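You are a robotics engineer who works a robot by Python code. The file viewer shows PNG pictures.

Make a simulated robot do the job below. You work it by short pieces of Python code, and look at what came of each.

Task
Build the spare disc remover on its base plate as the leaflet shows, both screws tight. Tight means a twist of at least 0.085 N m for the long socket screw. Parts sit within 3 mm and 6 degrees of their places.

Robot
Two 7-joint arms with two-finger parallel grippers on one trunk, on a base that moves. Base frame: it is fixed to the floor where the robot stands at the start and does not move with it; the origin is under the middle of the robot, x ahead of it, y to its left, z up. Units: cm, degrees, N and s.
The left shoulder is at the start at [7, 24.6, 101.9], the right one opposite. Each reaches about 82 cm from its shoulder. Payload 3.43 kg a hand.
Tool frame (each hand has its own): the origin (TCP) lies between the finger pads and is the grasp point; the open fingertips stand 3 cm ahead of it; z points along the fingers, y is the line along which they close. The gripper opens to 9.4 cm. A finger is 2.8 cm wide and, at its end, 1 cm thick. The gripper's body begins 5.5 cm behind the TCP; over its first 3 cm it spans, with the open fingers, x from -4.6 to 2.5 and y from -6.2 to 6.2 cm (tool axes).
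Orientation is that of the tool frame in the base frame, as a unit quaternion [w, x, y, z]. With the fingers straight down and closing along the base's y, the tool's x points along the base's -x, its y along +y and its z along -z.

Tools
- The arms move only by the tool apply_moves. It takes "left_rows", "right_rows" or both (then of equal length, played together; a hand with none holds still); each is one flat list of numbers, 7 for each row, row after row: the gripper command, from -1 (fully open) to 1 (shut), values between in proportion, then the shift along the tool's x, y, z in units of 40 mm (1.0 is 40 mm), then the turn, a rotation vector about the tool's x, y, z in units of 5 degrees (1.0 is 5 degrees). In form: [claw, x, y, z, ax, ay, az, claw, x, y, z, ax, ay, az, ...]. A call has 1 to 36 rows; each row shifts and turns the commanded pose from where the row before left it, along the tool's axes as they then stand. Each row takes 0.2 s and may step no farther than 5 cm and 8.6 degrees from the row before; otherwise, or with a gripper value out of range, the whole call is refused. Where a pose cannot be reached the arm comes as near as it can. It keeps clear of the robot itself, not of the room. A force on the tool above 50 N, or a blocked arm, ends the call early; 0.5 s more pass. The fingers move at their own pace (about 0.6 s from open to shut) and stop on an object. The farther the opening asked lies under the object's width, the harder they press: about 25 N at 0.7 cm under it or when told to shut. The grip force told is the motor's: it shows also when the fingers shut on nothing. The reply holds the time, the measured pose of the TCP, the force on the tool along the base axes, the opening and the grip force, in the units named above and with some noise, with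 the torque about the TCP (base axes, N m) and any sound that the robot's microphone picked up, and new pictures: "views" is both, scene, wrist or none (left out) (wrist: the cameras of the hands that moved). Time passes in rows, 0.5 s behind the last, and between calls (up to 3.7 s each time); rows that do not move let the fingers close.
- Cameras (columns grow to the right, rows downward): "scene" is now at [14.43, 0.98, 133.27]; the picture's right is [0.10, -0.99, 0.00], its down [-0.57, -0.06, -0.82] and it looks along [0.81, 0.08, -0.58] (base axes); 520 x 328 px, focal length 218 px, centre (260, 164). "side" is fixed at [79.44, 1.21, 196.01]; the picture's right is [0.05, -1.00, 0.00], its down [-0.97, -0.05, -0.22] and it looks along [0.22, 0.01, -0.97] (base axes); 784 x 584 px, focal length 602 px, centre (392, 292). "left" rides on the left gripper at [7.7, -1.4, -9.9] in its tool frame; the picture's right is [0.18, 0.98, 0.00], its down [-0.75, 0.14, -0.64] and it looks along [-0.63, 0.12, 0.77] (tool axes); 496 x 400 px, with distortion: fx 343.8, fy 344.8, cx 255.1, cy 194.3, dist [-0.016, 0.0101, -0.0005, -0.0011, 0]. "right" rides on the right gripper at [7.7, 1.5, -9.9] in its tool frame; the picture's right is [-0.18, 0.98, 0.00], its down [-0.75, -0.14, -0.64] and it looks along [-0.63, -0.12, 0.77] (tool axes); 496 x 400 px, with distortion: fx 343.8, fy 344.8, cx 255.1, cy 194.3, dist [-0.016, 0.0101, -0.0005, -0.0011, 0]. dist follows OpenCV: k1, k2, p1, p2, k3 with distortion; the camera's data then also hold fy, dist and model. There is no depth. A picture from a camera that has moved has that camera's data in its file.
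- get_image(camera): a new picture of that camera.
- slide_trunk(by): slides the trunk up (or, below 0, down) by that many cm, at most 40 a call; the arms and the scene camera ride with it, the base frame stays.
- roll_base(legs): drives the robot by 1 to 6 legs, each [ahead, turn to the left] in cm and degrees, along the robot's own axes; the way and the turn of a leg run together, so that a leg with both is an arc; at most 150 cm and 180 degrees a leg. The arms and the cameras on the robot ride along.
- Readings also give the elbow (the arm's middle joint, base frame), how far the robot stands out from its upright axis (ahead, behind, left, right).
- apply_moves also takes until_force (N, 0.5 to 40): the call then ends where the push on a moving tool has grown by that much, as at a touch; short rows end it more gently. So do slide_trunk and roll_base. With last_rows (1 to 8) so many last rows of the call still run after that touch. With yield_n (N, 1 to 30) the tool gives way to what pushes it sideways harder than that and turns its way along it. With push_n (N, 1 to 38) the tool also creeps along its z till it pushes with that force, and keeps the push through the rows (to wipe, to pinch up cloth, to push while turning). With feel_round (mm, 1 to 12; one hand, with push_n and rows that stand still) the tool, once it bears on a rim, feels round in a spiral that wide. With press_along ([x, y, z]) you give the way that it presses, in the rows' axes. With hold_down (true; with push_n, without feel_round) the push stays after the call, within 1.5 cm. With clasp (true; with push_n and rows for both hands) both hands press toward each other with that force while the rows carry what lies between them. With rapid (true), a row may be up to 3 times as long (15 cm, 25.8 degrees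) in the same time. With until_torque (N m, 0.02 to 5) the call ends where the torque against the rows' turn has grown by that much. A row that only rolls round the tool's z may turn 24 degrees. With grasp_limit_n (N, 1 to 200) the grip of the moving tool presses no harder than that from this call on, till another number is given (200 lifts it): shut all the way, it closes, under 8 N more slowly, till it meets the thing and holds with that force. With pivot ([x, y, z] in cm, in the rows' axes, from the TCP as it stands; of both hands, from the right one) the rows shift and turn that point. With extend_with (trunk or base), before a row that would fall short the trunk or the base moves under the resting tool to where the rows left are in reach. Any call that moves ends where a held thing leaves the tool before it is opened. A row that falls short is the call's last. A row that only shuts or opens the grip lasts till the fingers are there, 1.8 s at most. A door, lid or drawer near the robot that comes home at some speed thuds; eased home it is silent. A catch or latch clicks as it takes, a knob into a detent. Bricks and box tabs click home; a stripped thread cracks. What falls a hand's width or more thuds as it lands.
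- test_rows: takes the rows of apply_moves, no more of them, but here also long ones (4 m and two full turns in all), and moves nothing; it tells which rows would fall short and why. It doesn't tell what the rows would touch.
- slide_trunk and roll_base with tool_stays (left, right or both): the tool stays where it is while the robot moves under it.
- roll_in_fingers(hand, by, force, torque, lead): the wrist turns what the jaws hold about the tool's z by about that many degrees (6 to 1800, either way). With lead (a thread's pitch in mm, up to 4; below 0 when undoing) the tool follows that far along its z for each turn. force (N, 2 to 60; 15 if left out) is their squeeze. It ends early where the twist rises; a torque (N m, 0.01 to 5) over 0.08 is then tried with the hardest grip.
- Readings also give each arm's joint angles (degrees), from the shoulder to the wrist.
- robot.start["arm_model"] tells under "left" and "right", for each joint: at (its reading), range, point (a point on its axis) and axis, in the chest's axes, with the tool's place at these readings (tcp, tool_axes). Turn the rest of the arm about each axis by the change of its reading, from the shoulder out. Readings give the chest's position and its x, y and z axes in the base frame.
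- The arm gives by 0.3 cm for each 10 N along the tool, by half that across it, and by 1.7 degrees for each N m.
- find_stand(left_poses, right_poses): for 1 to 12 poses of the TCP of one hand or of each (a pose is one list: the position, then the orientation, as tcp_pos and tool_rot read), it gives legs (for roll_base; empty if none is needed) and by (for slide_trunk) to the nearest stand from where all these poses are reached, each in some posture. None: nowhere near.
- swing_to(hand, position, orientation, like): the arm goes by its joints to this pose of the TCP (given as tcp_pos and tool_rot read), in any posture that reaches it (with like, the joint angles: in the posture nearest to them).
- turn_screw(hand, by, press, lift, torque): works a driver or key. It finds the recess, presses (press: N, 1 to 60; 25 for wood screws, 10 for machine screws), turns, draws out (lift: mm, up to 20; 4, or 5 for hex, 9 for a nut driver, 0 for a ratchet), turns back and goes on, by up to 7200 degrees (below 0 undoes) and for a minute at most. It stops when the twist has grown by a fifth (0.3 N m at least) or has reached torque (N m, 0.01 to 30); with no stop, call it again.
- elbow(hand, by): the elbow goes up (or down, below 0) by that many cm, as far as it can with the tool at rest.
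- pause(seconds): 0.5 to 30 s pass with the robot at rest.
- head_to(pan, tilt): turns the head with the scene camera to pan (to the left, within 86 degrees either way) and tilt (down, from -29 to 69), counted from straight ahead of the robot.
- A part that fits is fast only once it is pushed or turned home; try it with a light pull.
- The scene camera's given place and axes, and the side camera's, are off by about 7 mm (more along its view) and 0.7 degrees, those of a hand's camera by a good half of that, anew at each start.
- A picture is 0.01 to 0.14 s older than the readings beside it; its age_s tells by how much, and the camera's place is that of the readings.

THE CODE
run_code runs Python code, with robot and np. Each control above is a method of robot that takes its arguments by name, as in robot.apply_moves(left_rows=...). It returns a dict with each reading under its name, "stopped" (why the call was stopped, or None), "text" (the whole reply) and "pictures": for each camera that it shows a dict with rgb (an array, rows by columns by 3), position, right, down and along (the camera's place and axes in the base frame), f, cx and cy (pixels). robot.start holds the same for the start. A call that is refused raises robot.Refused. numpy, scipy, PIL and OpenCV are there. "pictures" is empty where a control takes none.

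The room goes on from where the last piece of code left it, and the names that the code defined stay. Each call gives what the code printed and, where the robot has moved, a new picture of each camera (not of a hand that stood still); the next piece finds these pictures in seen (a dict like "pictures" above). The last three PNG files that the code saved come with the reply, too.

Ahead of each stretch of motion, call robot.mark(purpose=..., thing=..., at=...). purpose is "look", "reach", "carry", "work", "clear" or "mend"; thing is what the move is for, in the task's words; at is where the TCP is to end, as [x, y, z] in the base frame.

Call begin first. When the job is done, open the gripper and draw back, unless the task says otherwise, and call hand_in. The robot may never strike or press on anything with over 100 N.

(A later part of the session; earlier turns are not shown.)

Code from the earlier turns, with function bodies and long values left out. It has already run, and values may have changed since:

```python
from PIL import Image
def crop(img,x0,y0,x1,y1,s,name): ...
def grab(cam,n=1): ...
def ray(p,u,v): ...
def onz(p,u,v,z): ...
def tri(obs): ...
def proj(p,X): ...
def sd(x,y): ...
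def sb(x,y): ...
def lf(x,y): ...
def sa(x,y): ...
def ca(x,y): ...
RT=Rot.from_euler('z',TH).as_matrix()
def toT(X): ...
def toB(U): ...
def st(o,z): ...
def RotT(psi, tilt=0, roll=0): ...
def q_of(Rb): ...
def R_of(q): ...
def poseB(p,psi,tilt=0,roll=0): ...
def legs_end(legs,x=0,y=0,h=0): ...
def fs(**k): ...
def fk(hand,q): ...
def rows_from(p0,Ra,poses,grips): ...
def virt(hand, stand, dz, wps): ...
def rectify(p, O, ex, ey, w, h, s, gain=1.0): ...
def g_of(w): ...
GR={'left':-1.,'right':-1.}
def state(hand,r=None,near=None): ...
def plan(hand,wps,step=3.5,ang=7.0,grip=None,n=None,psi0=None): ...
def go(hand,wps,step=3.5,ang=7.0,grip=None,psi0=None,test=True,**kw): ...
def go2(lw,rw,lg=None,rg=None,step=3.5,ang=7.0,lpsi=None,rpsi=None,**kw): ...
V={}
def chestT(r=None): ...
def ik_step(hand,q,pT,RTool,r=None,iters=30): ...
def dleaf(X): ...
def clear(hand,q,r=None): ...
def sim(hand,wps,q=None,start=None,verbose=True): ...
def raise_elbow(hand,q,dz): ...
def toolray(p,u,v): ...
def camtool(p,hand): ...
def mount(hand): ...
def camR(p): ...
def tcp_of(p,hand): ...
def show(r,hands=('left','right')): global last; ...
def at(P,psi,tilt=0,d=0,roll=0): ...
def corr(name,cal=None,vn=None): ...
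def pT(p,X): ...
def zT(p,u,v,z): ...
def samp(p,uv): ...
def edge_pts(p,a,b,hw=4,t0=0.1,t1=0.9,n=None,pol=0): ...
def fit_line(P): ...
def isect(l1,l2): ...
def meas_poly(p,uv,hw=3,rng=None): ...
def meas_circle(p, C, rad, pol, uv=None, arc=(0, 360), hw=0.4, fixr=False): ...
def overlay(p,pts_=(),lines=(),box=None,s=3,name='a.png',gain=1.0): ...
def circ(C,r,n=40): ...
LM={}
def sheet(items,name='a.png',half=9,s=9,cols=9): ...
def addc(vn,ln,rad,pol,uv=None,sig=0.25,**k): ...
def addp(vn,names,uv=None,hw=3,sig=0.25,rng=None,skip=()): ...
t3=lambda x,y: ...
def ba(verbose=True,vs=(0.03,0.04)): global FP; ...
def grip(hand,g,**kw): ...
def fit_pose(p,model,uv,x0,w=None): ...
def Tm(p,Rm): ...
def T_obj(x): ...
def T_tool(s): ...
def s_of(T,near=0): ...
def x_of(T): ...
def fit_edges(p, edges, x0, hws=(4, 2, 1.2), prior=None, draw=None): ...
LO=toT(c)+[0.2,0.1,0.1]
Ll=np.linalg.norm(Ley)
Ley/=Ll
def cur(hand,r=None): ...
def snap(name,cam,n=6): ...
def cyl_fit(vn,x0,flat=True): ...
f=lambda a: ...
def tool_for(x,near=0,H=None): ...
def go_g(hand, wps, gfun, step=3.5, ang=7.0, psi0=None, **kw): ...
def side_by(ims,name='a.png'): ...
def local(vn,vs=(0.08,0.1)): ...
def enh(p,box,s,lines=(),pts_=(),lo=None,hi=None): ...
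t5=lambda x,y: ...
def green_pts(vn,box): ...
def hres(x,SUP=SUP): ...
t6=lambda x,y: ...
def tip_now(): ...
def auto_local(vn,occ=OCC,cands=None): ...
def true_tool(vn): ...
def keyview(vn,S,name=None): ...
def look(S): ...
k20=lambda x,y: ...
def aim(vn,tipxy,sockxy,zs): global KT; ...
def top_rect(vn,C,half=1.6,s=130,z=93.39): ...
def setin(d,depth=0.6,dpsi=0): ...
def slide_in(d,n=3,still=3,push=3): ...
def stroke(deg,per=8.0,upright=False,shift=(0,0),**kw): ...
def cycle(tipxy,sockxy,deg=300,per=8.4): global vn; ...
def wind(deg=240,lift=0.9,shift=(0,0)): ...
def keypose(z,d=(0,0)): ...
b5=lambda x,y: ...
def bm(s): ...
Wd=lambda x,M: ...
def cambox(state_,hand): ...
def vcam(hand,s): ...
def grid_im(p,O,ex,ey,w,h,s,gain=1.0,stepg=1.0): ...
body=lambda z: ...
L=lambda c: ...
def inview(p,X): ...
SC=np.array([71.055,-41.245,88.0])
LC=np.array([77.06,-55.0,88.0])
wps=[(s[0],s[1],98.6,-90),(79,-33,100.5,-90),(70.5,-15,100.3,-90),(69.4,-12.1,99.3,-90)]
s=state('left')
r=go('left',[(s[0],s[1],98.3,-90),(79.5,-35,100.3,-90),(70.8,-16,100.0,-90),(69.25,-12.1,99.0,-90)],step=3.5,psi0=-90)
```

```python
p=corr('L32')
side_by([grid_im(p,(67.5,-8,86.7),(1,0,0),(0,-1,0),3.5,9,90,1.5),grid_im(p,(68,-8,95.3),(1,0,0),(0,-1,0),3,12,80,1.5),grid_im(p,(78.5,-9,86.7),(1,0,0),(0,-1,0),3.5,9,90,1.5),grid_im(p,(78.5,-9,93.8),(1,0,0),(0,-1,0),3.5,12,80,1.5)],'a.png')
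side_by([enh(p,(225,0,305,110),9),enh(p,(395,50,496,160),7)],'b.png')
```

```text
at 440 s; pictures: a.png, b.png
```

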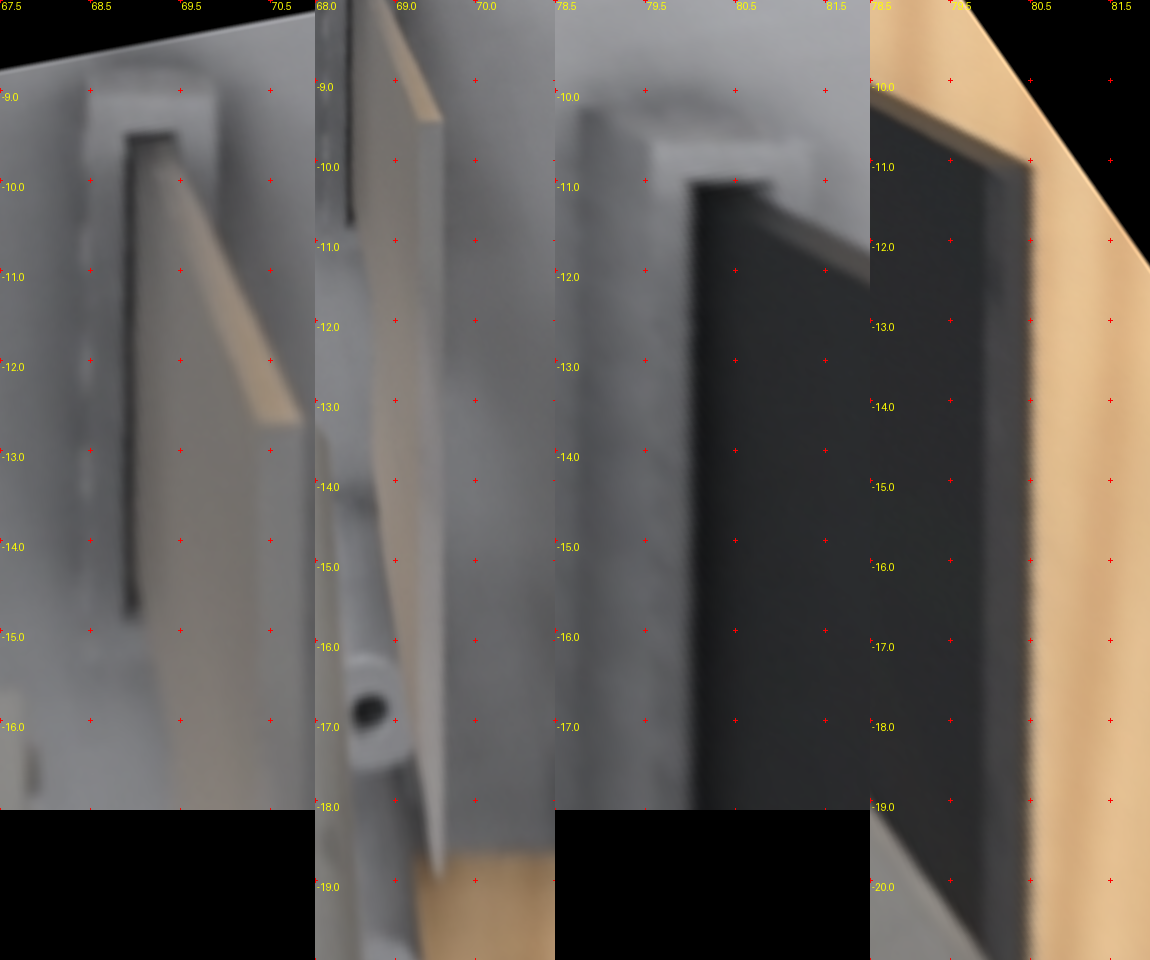

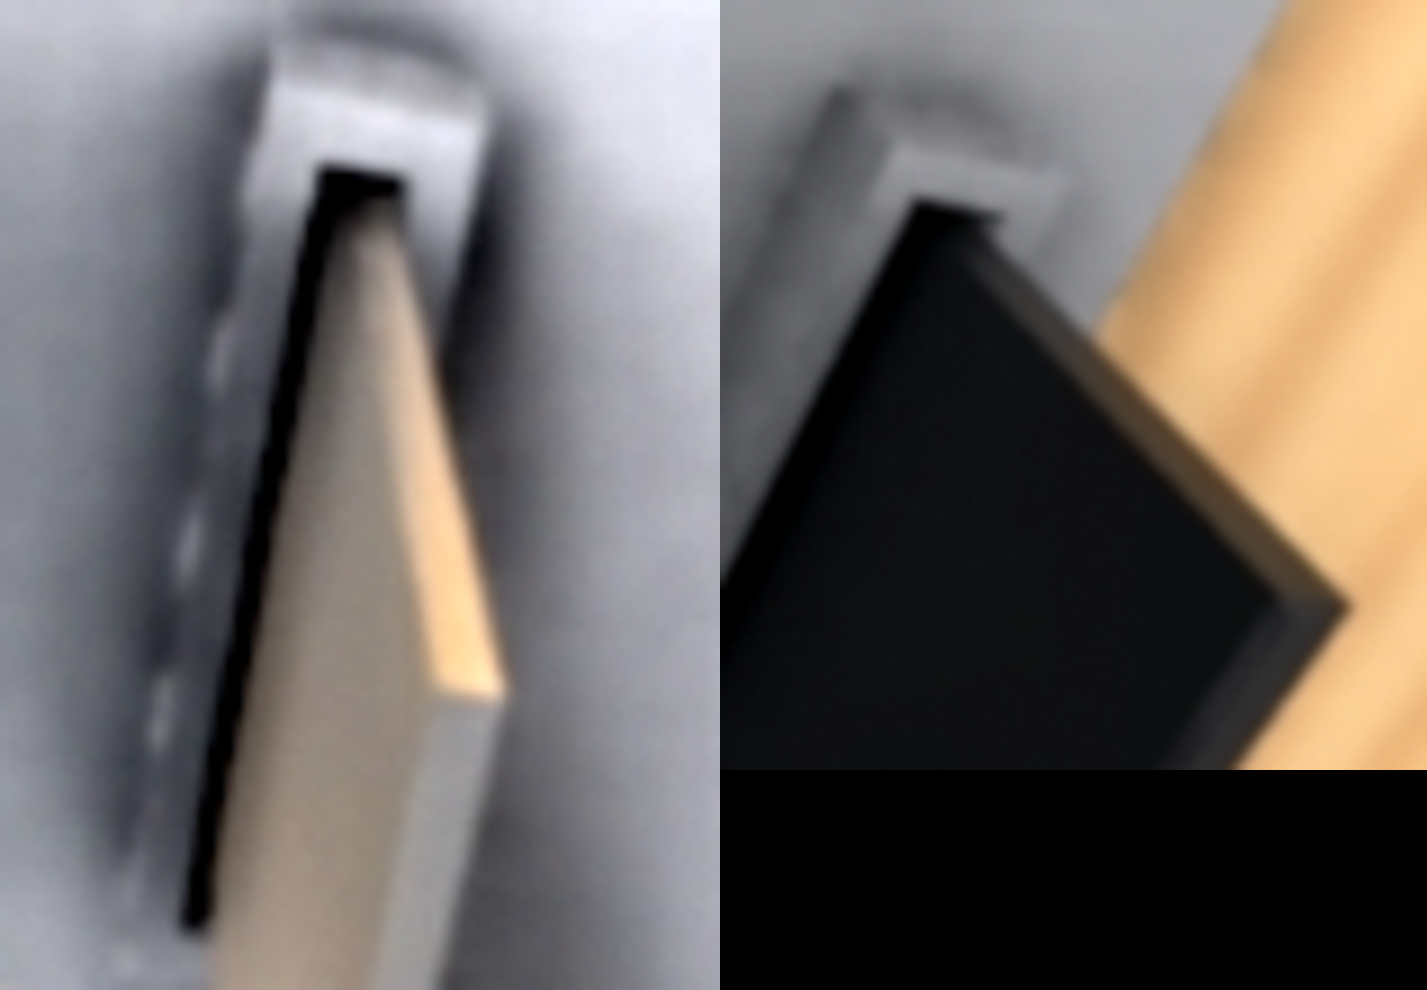

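```python
g=GR['left']
rows=[]
for w in(0.15,0.3,0.35,0.2): rows+=[g,0,-0.08/4*w,3.5/4*w,0,0,0]
r=robot.apply_moves(left_rows=rows);show(r,('left',))
snap('L33','left',10);p=corr('L33')
side_by([grid_im(p,(67.5,-8,87.05),(1,0,0),(0,-1,0),3.5,9,90,1.5),grid_im(p,(68,-8,95.3),(1,0,0),(0,-1,0),3,8,90,1.5),enh(p,(215,0,325,200),4)],'a.png')
```

```text
t 441.5 stopped: None chest z 120.16
  left cam-pose [ 69.055 -12.173  95.555 -89.61   -0.238  -0.235] read [ 68.978 -12.181  95.55 ] F [0.638 0.06  0.1  ] M [ 0.027  0.042 -0.02 ] w 2.98 g 0.0
     q [134.8, 57.1, 32.8, 143.4, -69.1, -73.2, 4.5] elbow [ 58.266  15.28  130.32 ] {'upper': 54.2, 'fore': 43.0, 'body': 42.6, 'cam': 53.9}
  extra {"left joints allow a turn about the tool's z of": [180.0, -280.0]}
at 442 s; pictures: scene, left, side, a.png
```

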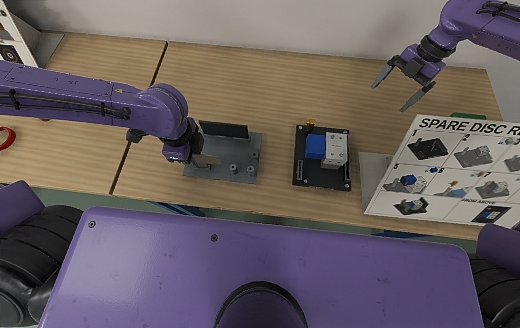

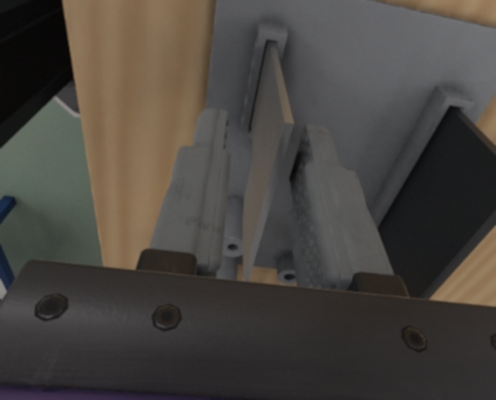

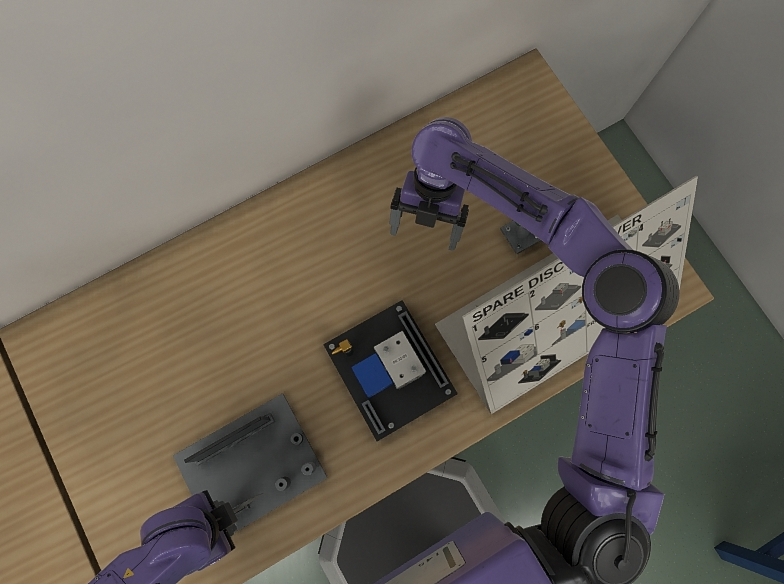

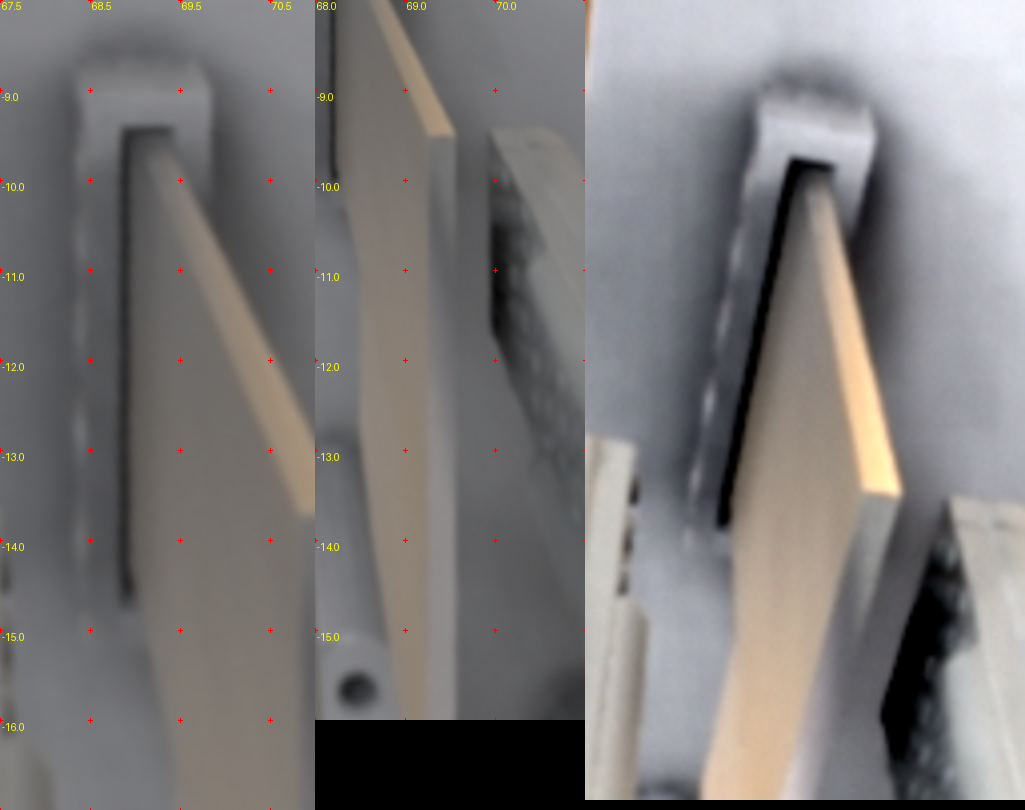

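```python
r=robot.apply_moves(left_rows=[1,0,0.08/4,0,0,0,0, 1,0,0,0,0,0,0]);GR['left']=1.0;show(r,('left',))
snap('L34','left',10);p=corr('L34')
side_by([grid_im(p,(67.5,-8,87.05),(1,0,0),(0,-1,0),3.5,9,90,1.5),grid_im(p,(68,-8,95.3),(1,0,0),(0,-1,0),3,8,90,1.5),enh(p,(215,0,325,200),4)],'a.png')
```

```text
t 442.3 stopped: None chest z 120.16
  left cam-pose [ 69.064 -12.157  95.643 -89.569  -0.188  -0.067] read [ 69.014 -12.18   95.59 ] F [0.217 0.695 2.6  ] M [-0.025 -0.056  0.   ] w 0.26 g 25.2
     q [134.9, 57.2, 32.8, 143.4, -69.1, -73.2, 4.5] elbow [ 58.014  15.242 130.49 ] {'upper': 54.2, 'fore': 43.0, 'body': 42.6, 'cam': 53.9}
  extra {"left joints allow a turn about the tool's z of": [180.0, -280.0]}
at 442 s; pictures: scene, left, side, a.png
```

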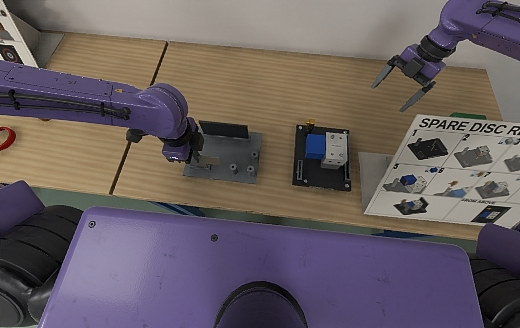

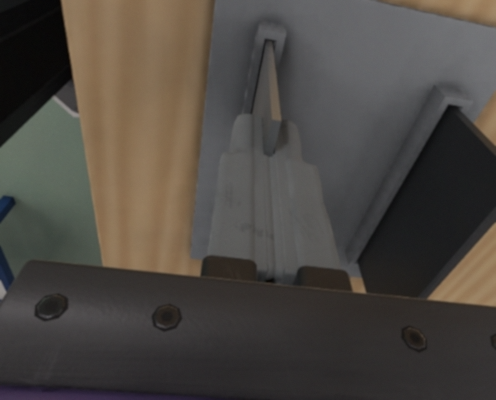

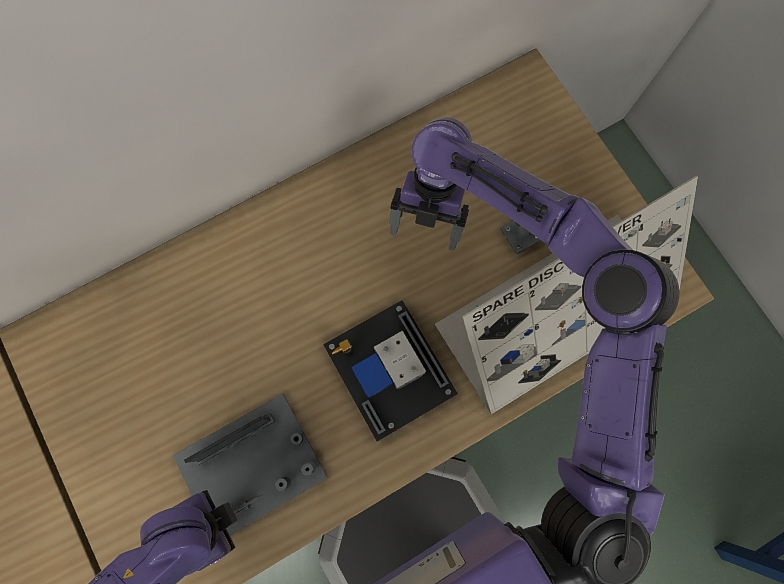

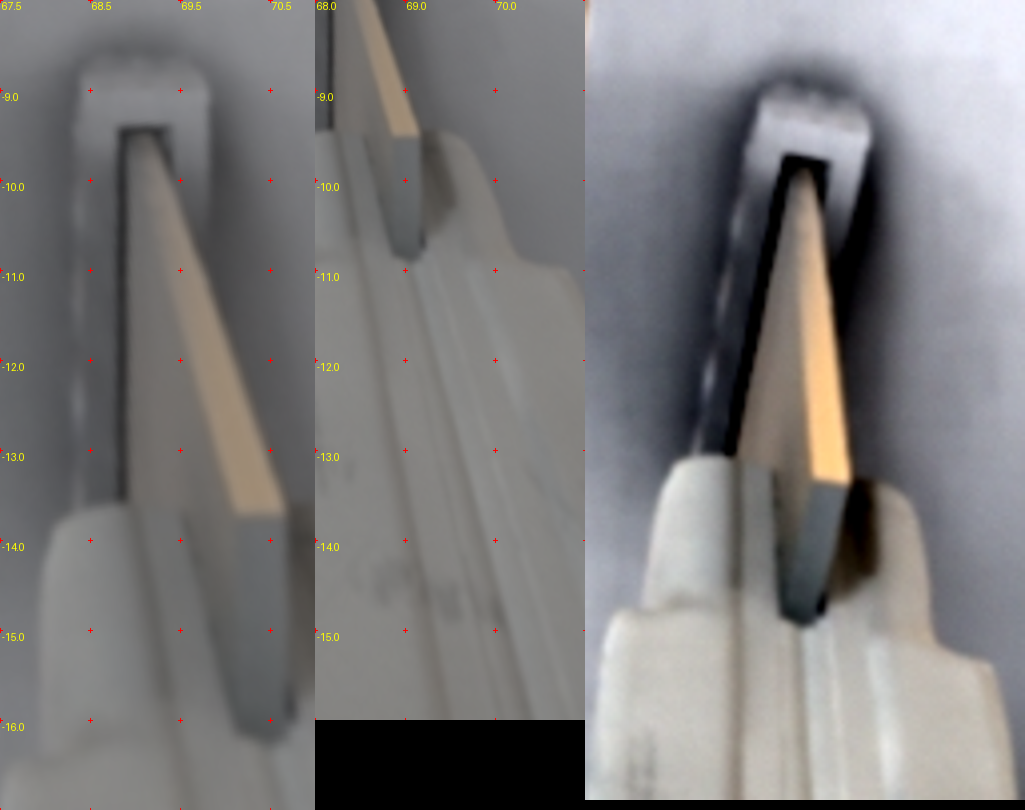

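```python
p=corr('L32');print([(z,zT(p,231.5,209,z)[:2]) for z in(88.5,89,89.5,90)])
s=state('left');DL=10.13
hov=(SC[0]+0.15,SC[1],88.0+DL+0.7,0)
wps=[(s[0]+.5,s[1]-.8,99.5,-89),(70.6,-17,101.7,-84),(71.2,-28,101.7,-50),(71.2,-38.5,100.8,-7),(hov[0],hov[1],99.7,0),hov]
sim('left',[(s[0],s[1],97.8,s[3])]+wps)
zh=[z for z in np.arange(87,93,.05) if zT(p,231.5,209,z)[1]>-22.26][0];print('holder top',zh);assert zh<90.6
robot.mark(purpose='carry',thing='grey L-shaped plate',at=list(toB([hov[0],hov[1],86.41+DL])))
r=go('left',[(s[0]+.04,s[1],97.8,s[3],s[4],s[5])],step=0.7,until_force=12)
if not r['stopped']:
    r=go('left',wps,step=3.0,psi0=-90)
    snap('L35','left',10);snap('S13','side',8);snap('C13','scene',8);snap('R72','right',6)
    overlay(V['L35'],s=2.5,name='a.png',gain=1.4)
```

```text
[(88.5, array([ 69.222, -23.122])), (89, array([ 69.182, -22.662])), (89.5, array([ 69.143, -22.201])), (90, array([ 69.103, -21.74 ]))]
(np.float64(69.06410939573512), np.float64(-12.156622643721832), 97.8, np.float64(-89.56903509046319)) q [140.  58.  32. 144. -64. -75.   3.] elbow [ 56.8  15.4 131.5] {'upper': 54.2, 'fore': 43.3, 'body': 42.7, 'cam': 54.1} min 42.7 err 0.0007
(np.float64(69.56410939573512), np.float64(-12.956622643721833), 99.5, -89) q [142.  56.  35. 143. -59. -76.   3.] elbow [ 56.9  14.8 132.5] {'upper': 54.2, 'fore': 42.6, 'body': 41.9, 'cam': 53.4} min 41.9 err 0.0000
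(70.6, -17, 101.7, -84) q [141.  46.  43. 139. -51. -73.  10.] elbow [ 59.6  11.  135.6] {'upper': 54.2, 'fore': 38.9, 'body': 37.9, 'cam': 49.3} min 37.9 err 0.0000
(71.2, -28, 101.7, -50) q [139.  18.  51. 127. -41. -60.  47.] elbow [ 64.4  -1.5 140.2] {'upper': 54.2, 'fore': 28.3, 'body': 24.1, 'cam': 36.4} min 24.1 err 0.0000
(71.2, -38.5, 100.8, -7) q [141.  -7.  54. 111. -24. -54.  84.] elbow [ 63.5 -13.9 141.4] {'upper': 49.6, 'fore': 18.2, 'body': 13.9, 'cam': 21.4} min 13.9 err 0.0000
(np.float64(71.20500000000001), np.float64(-41.245), 99.7, 0) q [141. -13.  54. 106. -21. -53.  90.] elbow [ 63.4 -16.9 140.5] {'upper': 46.9, 'fore': 15.3, 'body': 11.7, 'cam': 17.8} min 11.7 err 0.0000
(np.float64(71.20500000000001), np.float64(-41.245), 98.83, 0) q [140. -14.  53. 106. -22. -52.  90.] elbow [ 63.6 -17.3 140.1] {'upper': 46.3, 'fore': 15.0, 'body': 11.7, 'cam': 17.6} min 11.7 err 0.0000
holder top 89.44999999999986
t 444.2 stopped: None chest z 120.09
  left cam-pose [ 69.154 -12.193  97.765 -89.603  -0.201  -0.208] read [ 69.169 -12.127  97.82 ] F [ 0.329  0.501 -1.3  ] M [-0.003  0.014  0.   ] w 0.26 g 25.1
     q [138.7, 58.6, 34.0, 143.9, -63.4, -76.7, 3.6] elbow [ 56.604  15.737 130.6  ] {'upper': 54.1, 'fore': 43.2, 'body': 42.7, 'cam': 54.1}
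  extra {"left joints allow a turn about the tool's z of": [180.0, -280.0]}
t 448.7 stopped: None chest z 120.25
  left cam-pose [ 71.216 -41.167  98.802  -0.217  -0.132  -0.183] read [ 71.176 -41.238  98.88 ] F [ 0.057 -0.277 -2.1  ] M [-0.02   0.061 -0.02 ] w 0.25 g 24.4
     q [138.7, -12.6, 53.5, 106.0, -23.6, -52.3, 91.3] elbow [ 64.102 -16.671 139.57 ] {'upper': 46.5, 'fore': 15.1, 'body': 11.6, 'cam': 17.6}
  extra {"left joints allow a turn about the tool's z of": [330.0, -10.0]}
at 449 s; pictures: scene, left, side, a.png
```

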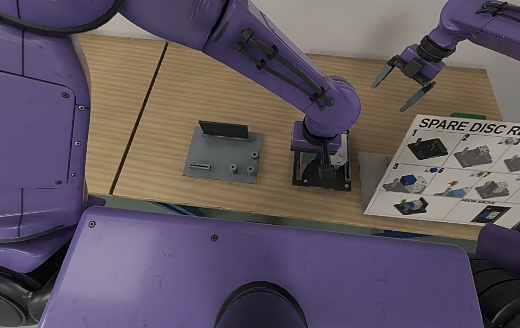

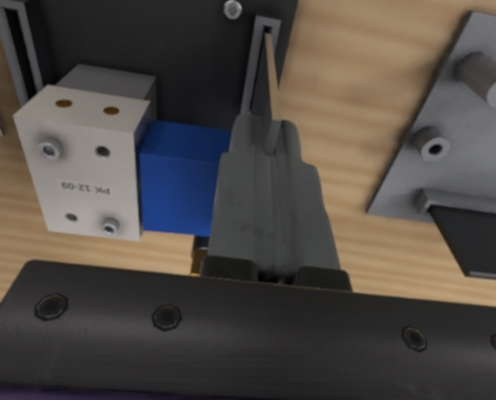

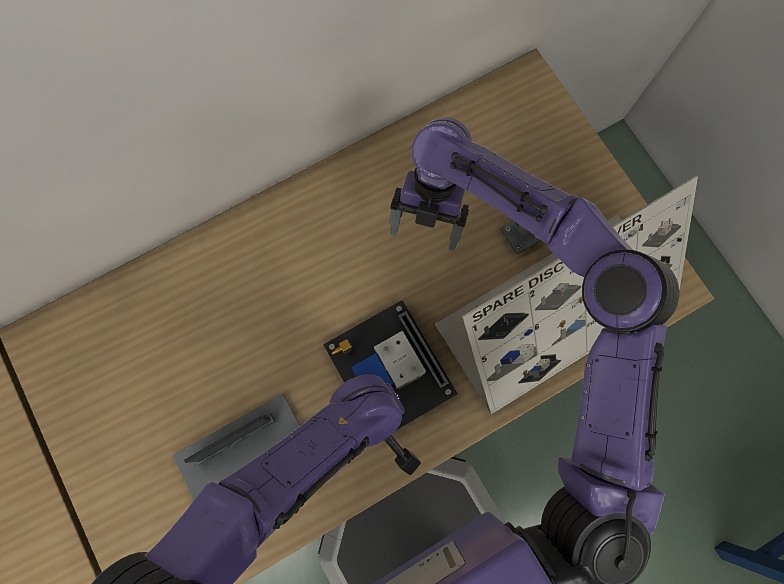

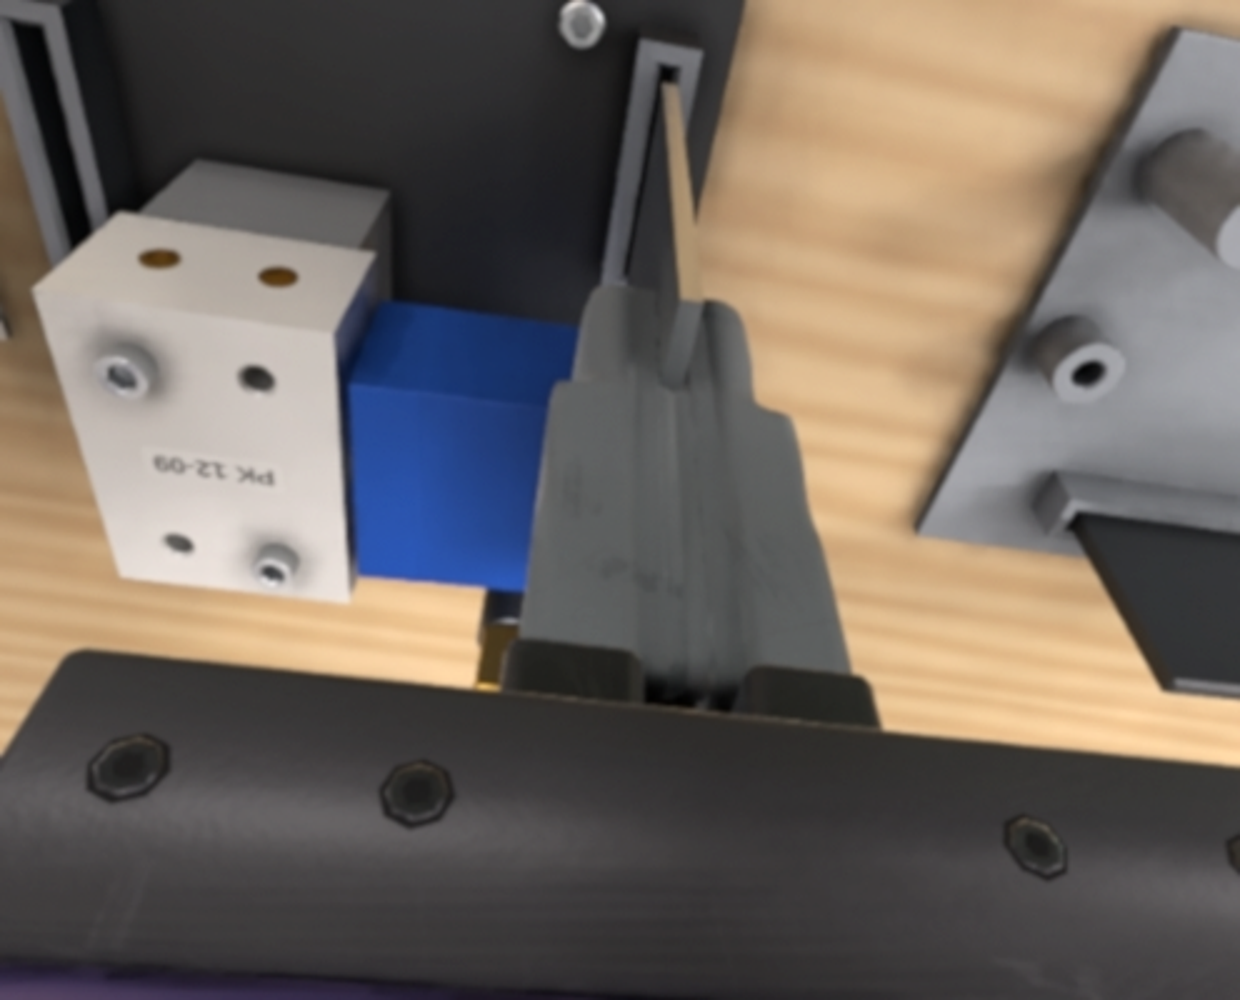

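```python
p=corr('L35');s=V['L35']['state'];zb=s[2]-DL
print(zb)
side_by([grid_im(p,(67.5,-42.5,88.0),(0,1,0),(1,0,0),2.5,6,150,1.7,.5),grid_im(p,(67.5,-42.5,zb),(0,1,0),(1,0,0),2.5,6,150,1.7,.5),grid_im(p,(67.5,-42.5,zb+9.83),(0,1,0),(1,0,0),2.5,6,150,1.7,.5)],'a.png')
side_by([enh(corr(n),(235,10,305,165),6,lo=20,hi=170) for n in('L34','L35')],'b.png')
print(meas_circle(p,LM['bFL'],.49,-1)[1]-LM['bFL'],meas_circle(p,LM['k1'],.3,1)[1]-LM['k1'])
```

```text
88.67175702023474
[-0.041 -0.014  0.   ] [0.024 0.034 0.   ]
at 449 s; pictures: a.png, b.png
```

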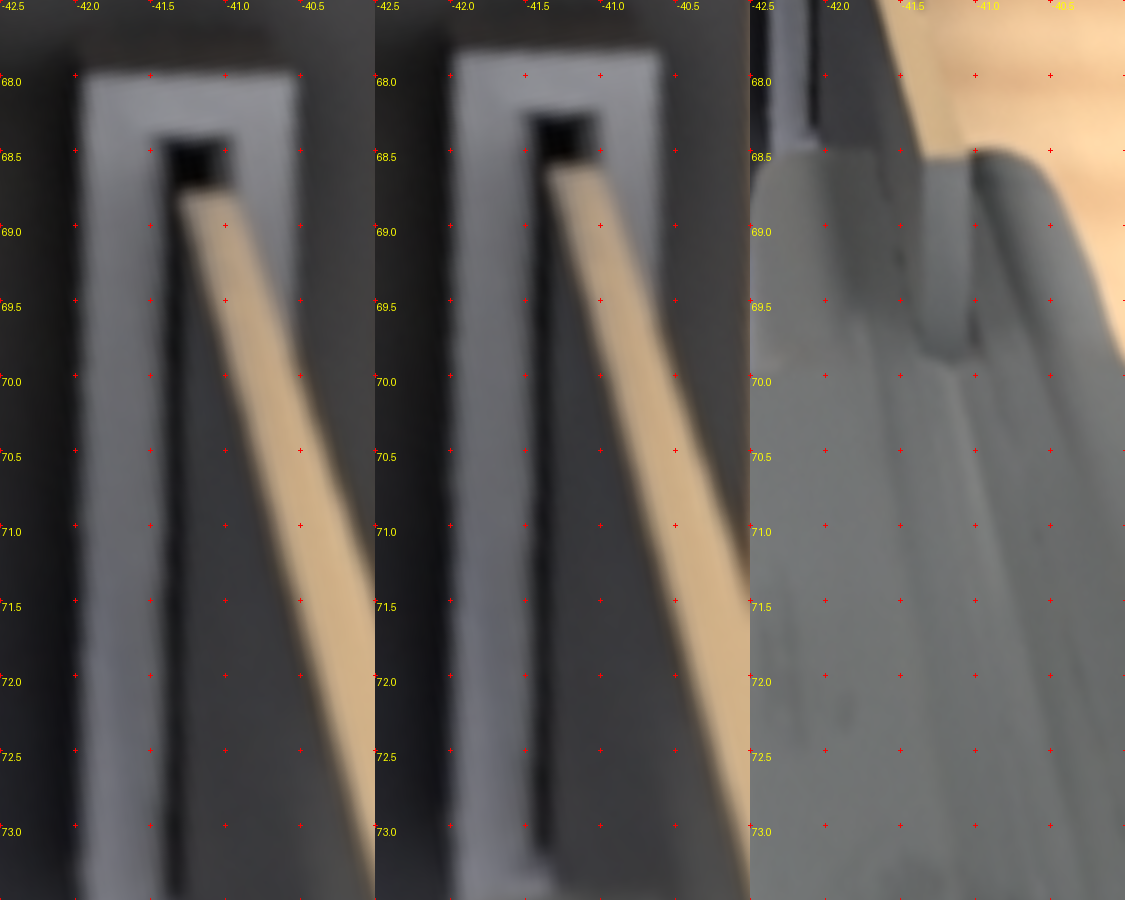

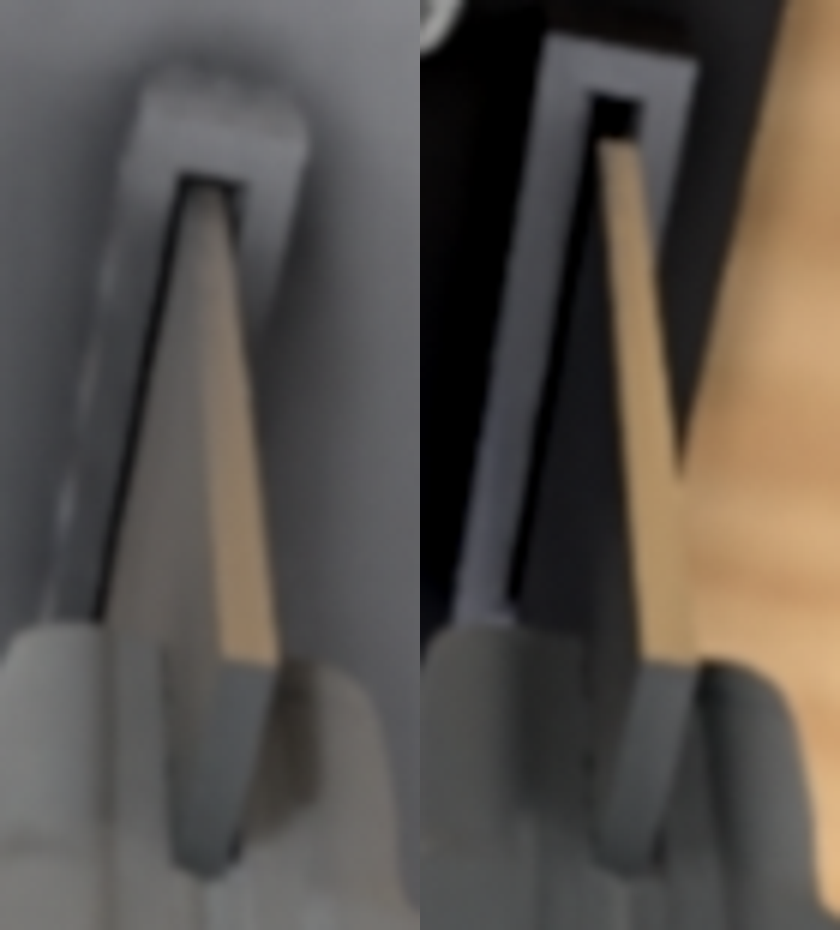

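```python
s=state('left');u_,v_=s[0]-0.04,s[1]-0.07
r=go('left',[(u_,v_,s[2]-0.35,s[3],s[4],s[5]),(u_,v_,96.4,s[3],s[4],s[5])],step=0.22,until_force=6)
snap('L36','left',8);p=corr('L36');s=V['L36']['state']
side_by([grid_im(p,(67.5,-42.5,88.0),(0,1,0),(1,0,0),2.5,6,150,1.7,.5),enh(p,(235,10,305,165),6,lo=20,hi=170)],'a.png')
```

```text
t 451.5 stopped: None chest z 120.26
  left cam-pose [ 71.105 -41.32   96.4    -0.209  -0.036  -0.128] read [ 71.085 -41.358  96.42 ] F [ 1.633  0.483 -0.4  ] M [ 0.103 -0.08   0.03 ] w 0.25 g 24.6
     q [137.0, -15.5, 51.5, 105.6, -25.5, -48.5, 91.0] elbow [ 64.523 -18.108 138.65 ] {'upper': 44.8, 'fore': 14.4, 'body': 11.6, 'cam': 17.0}
  extra {"left joints allow a turn about the tool's z of": [310.0, 0.0]}
at 451 s; pictures: scene, left, side, a.png
```

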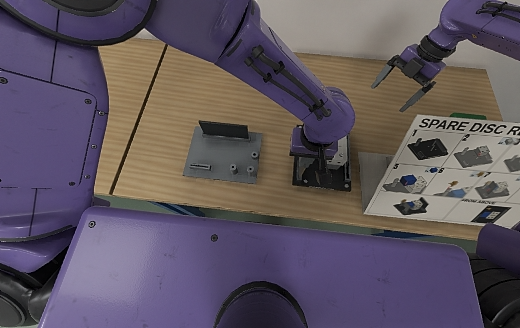

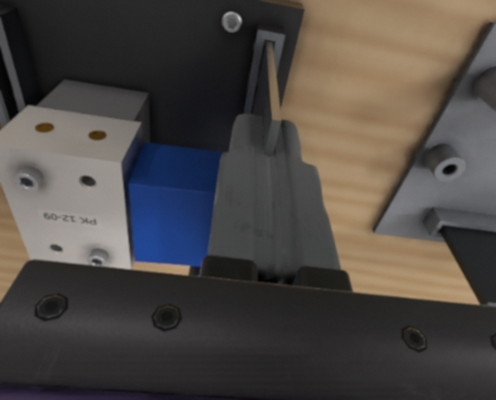

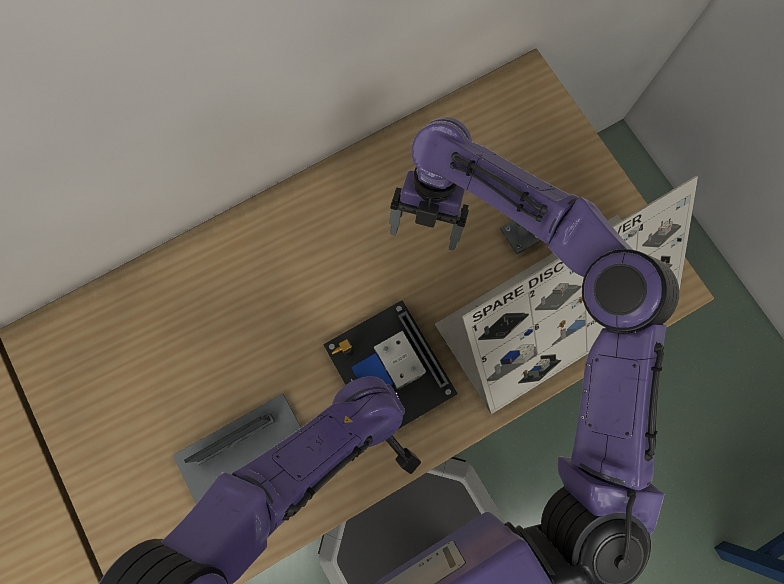

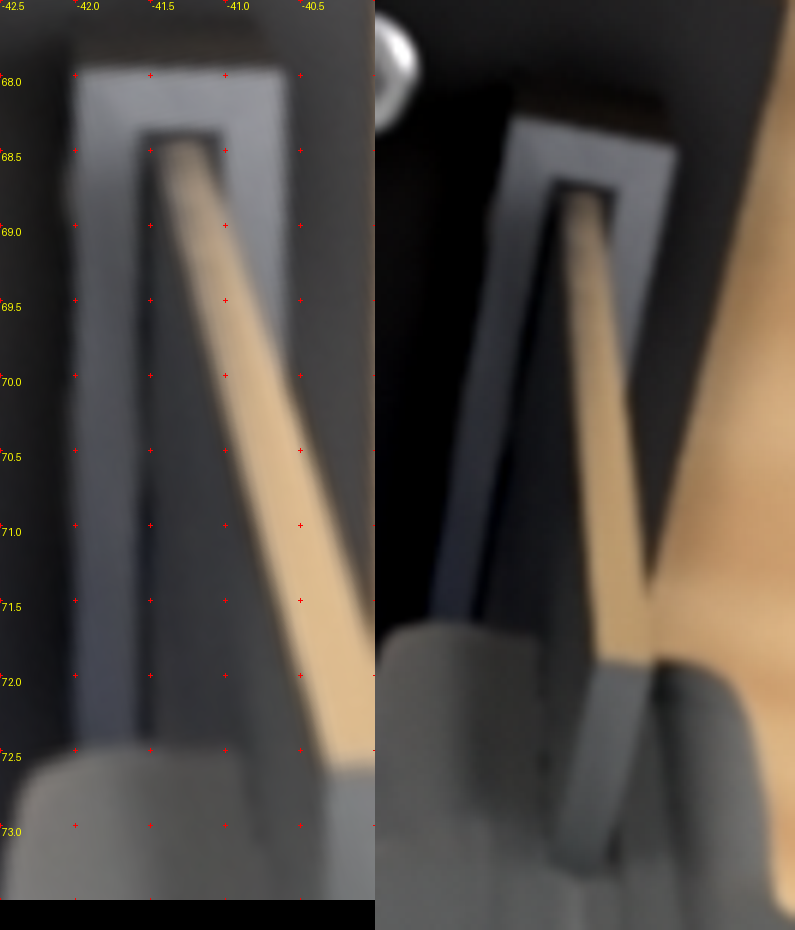

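```python
s=state('left')
robot.mark(purpose='work',thing='grey L-shaped plate',at=list(toB([s[0],s[1],96.35])))
r=robot.apply_moves(left_rows=[1,-0.01/4,0.008/4,0.14/4,0,0,0]*5,until_force=18);show(r,('left',))
snap('L37','left',8)
side_by([enh(corr(n),(205,0,305,165),5,lo=20,hi=170) for n in('L36','L37')],'a.png')
```

```text
t 453.3 stopped: stopped in row 5 (left hand): the force on the tool changed by as much as was asked; the commanded pose now lies on the row's line, as far along as the tool got chest z 120.05
  left cam-pose [ 71.138 -41.307  96.397  -0.116  -0.106  -0.235] read [ 71.118 -41.344  96.42 ] F [1.189 0.535 0.6  ] M [-0.022  0.003  0.01 ] w 0.25 g 24.5
     q [134.8, -13.6, 52.6, 105.5, -28.9, -50.4, 94.0] elbow [ 65.407 -17.217 138.25 ] {'upper': 45.0, 'fore': 14.5, 'body': 11.6, 'cam': 17.0}
  extra {"left joints allow a turn about the tool's z of": [310.0, -10.0], 'stopped in row 5 (left hand)': "the force on the tool changed by as much as was asked; the commanded pose now lies on the row's line, as far along as the tool got"}
at 453 s; pictures: scene, side, a.png
```

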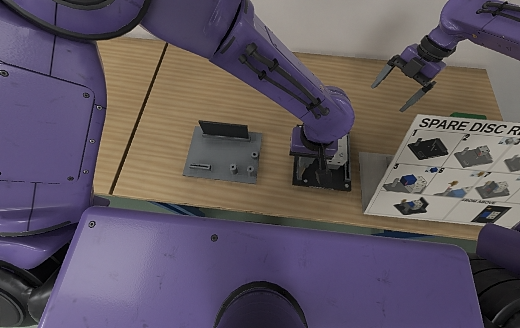

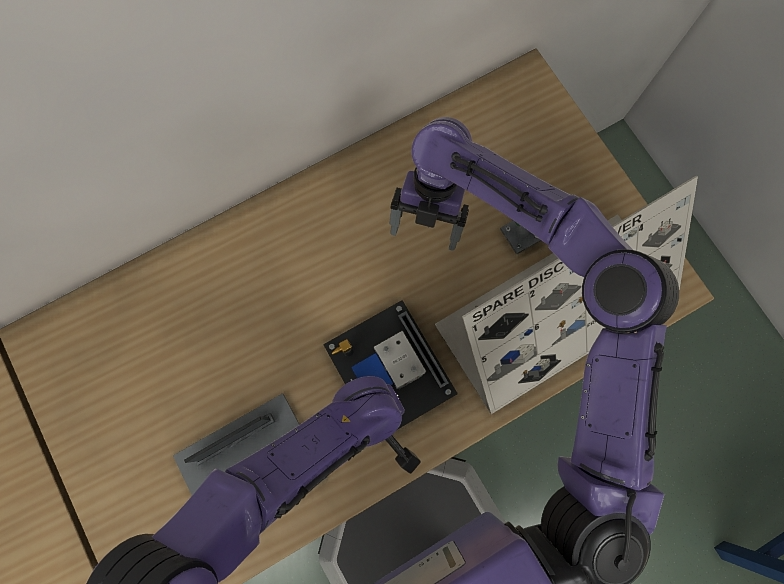

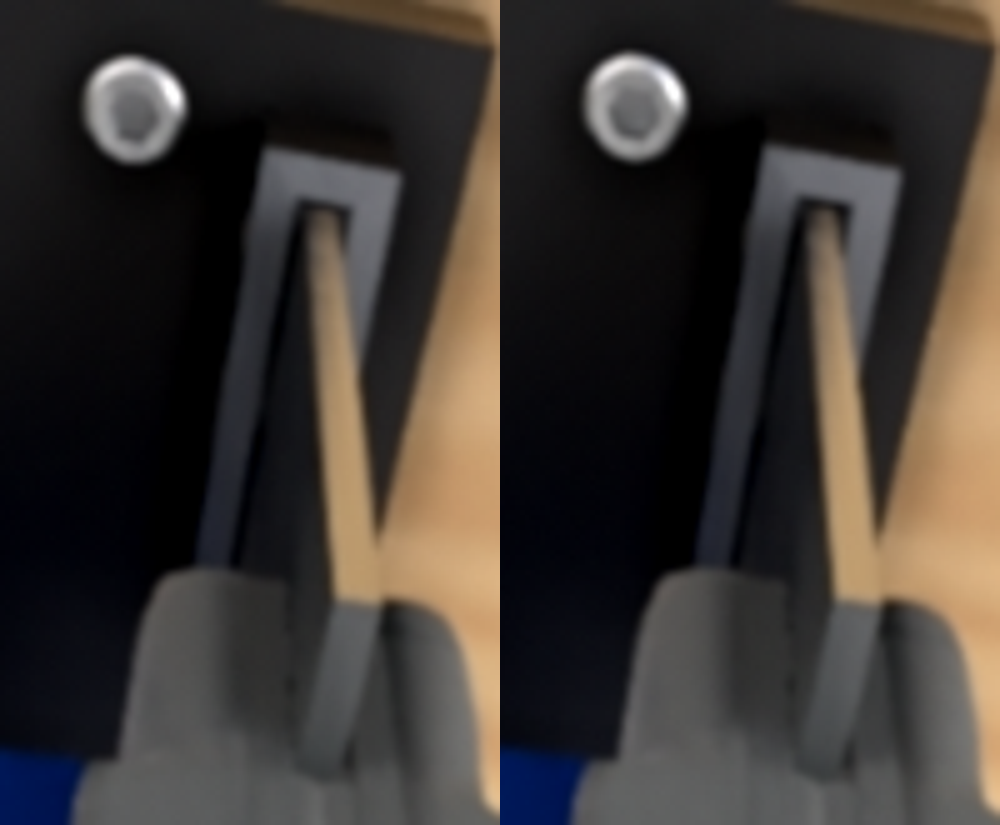

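```python
def clr(s,hand='left'):
    T=T_tool(s);W=lambda X:np.array(X,float)@T[:3,:3].T+T[:3,3]
    box=[[x,y,z] for x in np.linspace(-4.6,2.5,9) for y in np.linspace(-6.3,6.3,13) for z in np.linspace(-5.5,-11.5,7)]
    return dict(body=dleaf(W(box)).min().round(1),wrist=(dleaf(W([[0,0,z] for z in np.linspace(-11,-25,15)])).min()-5).round(1),cam=dleaf(cambox(list(s)+[0]*(6-len(s)),hand)).min().round(1))
def long_rows(hand,wps):
    poses=[(toB(q[:3]),RT@RotT(*(list(q[3:])+[0]*(6-len(q))))) for q in wps];return rows_from(*cur(hand),poses,[GR[hand]]*len(poses))
s=state('left')
for du,ti in((4.2,7),(3.5,10),(4.2,4)):
    U=LC[0]+du;pick=(80.15,-18.05+du,94.1,-90,ti)
    wps=[(s[0],s[1],100,0),(75,-28,100.5,-45,ti/2),(80.15,pick[1],97.6,-90,ti),pick,(80.15,pick[1],97,-90,ti),(82,-25,104,-100,ti),(84,-42,104.2,-125,ti),(U+3,-54,104,-172,ti),(U+2,-55,101,-180,ti),(U,-55,97.4,-180,ti),(U,-55,95,-180,ti)]
    print('==',du,ti);
    if ti==7: sim('left',wps)
    for w in wps[-4:]: print(np.round(w,1),clr(w))
    print(robot.test_rows(left_rows=long_rows('left',wps))['text'][:600])
X=np.array([(80.45,-11.05,93.8),(80.45,-25.05,93.8),(80.45,-25.05,87),(80.45,-11.05,87)])
print([(k,inview(corr(k),X)) for k,v in V.items() if v['cam'] in('left','right') and toT(v['position'])[0]>82 and inview(corr(k),X).any()])
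```

```text
== 4.2 7
(np.float64(71.13814306254231), np.float64(-41.3069335152496), 100, 0) q [138. -10.  56. 106. -25. -56.  94.] elbow [ 64.4 -15.8 139.8] {'upper': 47.2, 'fore': 15.4, 'body': 11.6, 'cam': 17.9} min 11.6 err 0.0000
(75, -28, 100.5, -45, 3.5) q [134.  20.  50. 123. -47. -59.  50.] elbow [ 65.8  -0.5 138.1] {'upper': 54.2, 'fore': 28.4, 'body': 23.8, 'cam': 35.4} min 12.6 err 0.0000
(80.15, -13.850000000000001, 97.6, -90, 7) q [124.  52.  46. 121. -56. -71. -14.] elbow [ 61.5  13.2 129.5] {'upper': 54.2, 'fore': 43.5, 'body': 41.7, 'cam': 53.5} min 25.4 err 0.0000
(80.15, -13.850000000000001, 94.1, -90, 7) q [120.  50.  45. 120. -61. -66. -14.] elbow [ 62.6  12.7 128.2] {'upper': 54.2, 'fore': 43.3, 'body': 41.9, 'cam': 53.7} min 41.8 err 0.0000
(80.15, -13.850000000000001, 97, -90, 7) q [124.  51.  46. 121. -57. -70. -14.] elbow [ 61.7  13.1 129.2] {'upper': 54.2, 'fore': 43.4, 'body': 41.8, 'cam': 53.5} min 41.8 err 0.0000
(82, -25, 104, -100, 7) q [124.  32.  58. 110. -41. -76. -15.] elbow [ 66.6   5.1 133.1] {'upper': 54.2, 'fore': 34.0, 'body': 31.1, 'cam': 42.8} min 31.1 err 0.0000
(84, -42, 104.2, -125, 7) q [112.   1.  70.  79. -33. -86. -32.] elbow [ 71.7 -10.2 129.9] {'upper': 46.7, 'fore': 19.3, 'body': 14.9, 'cam': 27.1} min 14.9 err 0.0000
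(np.float64(84.26), -54, 104, -172, 7) q [  95.  -23.   88.   39.  -42. -111.  -68.] elbow [ 69.9 -22.1 122.3] {'upper': 33.3, 'fore': 14.3, 'body': 8.4, 'cam': 21.2} min 6.3 err 0.1225
(np.float64(83.26), -55, 101, -180, 7) q [  91.  -23.   88.   40.  -47. -110.  -74.] elbow [ 70.  -22.1 120.6] {'upper': 32.8, 'fore': 12.4, 'body': 7.9, 'cam': 20.7} min 7.9 err 0.1625
(np.float64(81.26), -55, 97.4, -180, 7) q [  86.  -23.   88.   44.  -53. -108.  -73.] elbow [ 69.9 -22.1 118.1] {'upper': 32.4, 'fore': 8.4, 'body': 6.3, 'cam': 18.6} min 6.3 err 0.1501
(np.float64(81.26), -55, 95, -180, 7) q [  82.  -23.   88.   43.  -57. -106.  -74.] elbow [ 69.7 -22.1 116.5] {'upper': 32.2, 'fore': 8.0, 'body': 7.7, 'cam': 19.4} min 7.0 err 0.1362
[  84.3  -54.   104.  -172.     7. ] {'body': np.float64(4.9), 'wrist': np.float64(6.2), 'cam': np.float64(17.5)}
[  83.3  -55.   101.  -180.     7. ] {'body': np.float64(3.6), 'wrist': np.float64(4.4), 'cam': np.float64(15.8)}
[  81.3  -55.    97.4 -180.     7. ] {'body': np.float64(2.7), 'wrist': np.float64(3.0), 'cam': np.float64(14.6)}
[  81.3  -55.    95.  -180.     7. ] {'body': np.float64(4.0), 'wrist': np.float64(3.2), 'cam': np.float64(15.6)}
left hand would fall short: row 8, 9, 10, 11 (row 8: joint 2 at its end (1 is at the shoulder); short by 2.3 cm and 9.0 degrees; no clear posture reaches the last pose from here; it does with the base 10.0 cm ahead and 0.0 to the left; it does with the tool turned by [-3.0, -15.0, 1.0] degrees about the base axes; with extend_with the robot looks for a place from which the rows are in reach)
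== 3.5 10
[  83.6  -54.   104.  -172.    10. ] {'body': np.float64(4.5), 'wrist': np.float64(6.2), 'cam': np.float64(17.3)}
[  82.6  -55.   101.  -180.    10. ] {'body': np.float64(3.4), 'wrist': np.float64(4.3), 'cam': np.float64(15.7)}
[  80.6  -55.    97.4 -180.    10. ] {'body': np.float64(2.6), 'wrist': np.float64(3.0), 'cam': np.float64(14.6)}
[  80.6  -55.    95.  -180.    10. ] {'body': np.float64(3.8), 'wrist': np.float64(3.4), 'cam': np.float64(15.6)}
left hand would fall short: row 8, 9, 10, 11 (row 8: joint 2 at its end (1 is at the shoulder); short by 1.8 cm and 7.0 degrees; no clear posture reaches the last pose from here; it does with the base 10.0 cm ahead and 0.0 to the left; it does with the tool turned by [-3.0, -15.0, 2.0] degrees about the base axes; with extend_with the robot looks for a place from which the rows are in reach)
== 4.2 4
[  84.3  -54.   104.  -172.     4. ] {'body': np.float64(4.5), 'wrist': np.float64(5.8), 'cam': np.float64(17.0)}
[  83.3  -55.   101.  -180.     4. ] {'body': np.float64(3.0), 'wrist': np.float64(3.9), 'cam': np.float64(15.3)}
[  81.3  -55.    97.4 -180.     4. ] {'body': np.float64(2.3), 'wrist': np.float64(2.4), 'cam': np.float64(14.0)}
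[  81.3  -55.    95.  -180.     4. ] {'body': np.float64(3.5), 'wrist': np.float64(2.5), 'cam': np.float64(14.9)}
left hand would fall short: row 8, 9, 10, 11 (row 8: joint 2 at its end (1 is at the shoulder); short by 2.0 cm and 8.0 degrees; no clear posture reaches the last pose from here; it does with the base 10.0 cm ahead and 0.0 to the left; it does with the tool turned by [-3.0, -15.0, 1.0] degrees about the base axes; with extend_with the robot looks for a place from which the rows are in reach)
[('L4', array([0, 0, 0, 1])), ('R18', array([0, 0, 1, 0])), ('R20', array([0, 0, 1, 0])), ('R21', array([0, 0, 1, 0])), ('R23', array([0, 0, 1, 0])), ('R24', array([0, 0, 1, 0])), ('R25', array([0, 0, 1, 0])), ('R27', array([0, 0, 1, 0])), ('R28', array([0, 0, 1, 0]))]
at 453 s; pictures: scene, side
```

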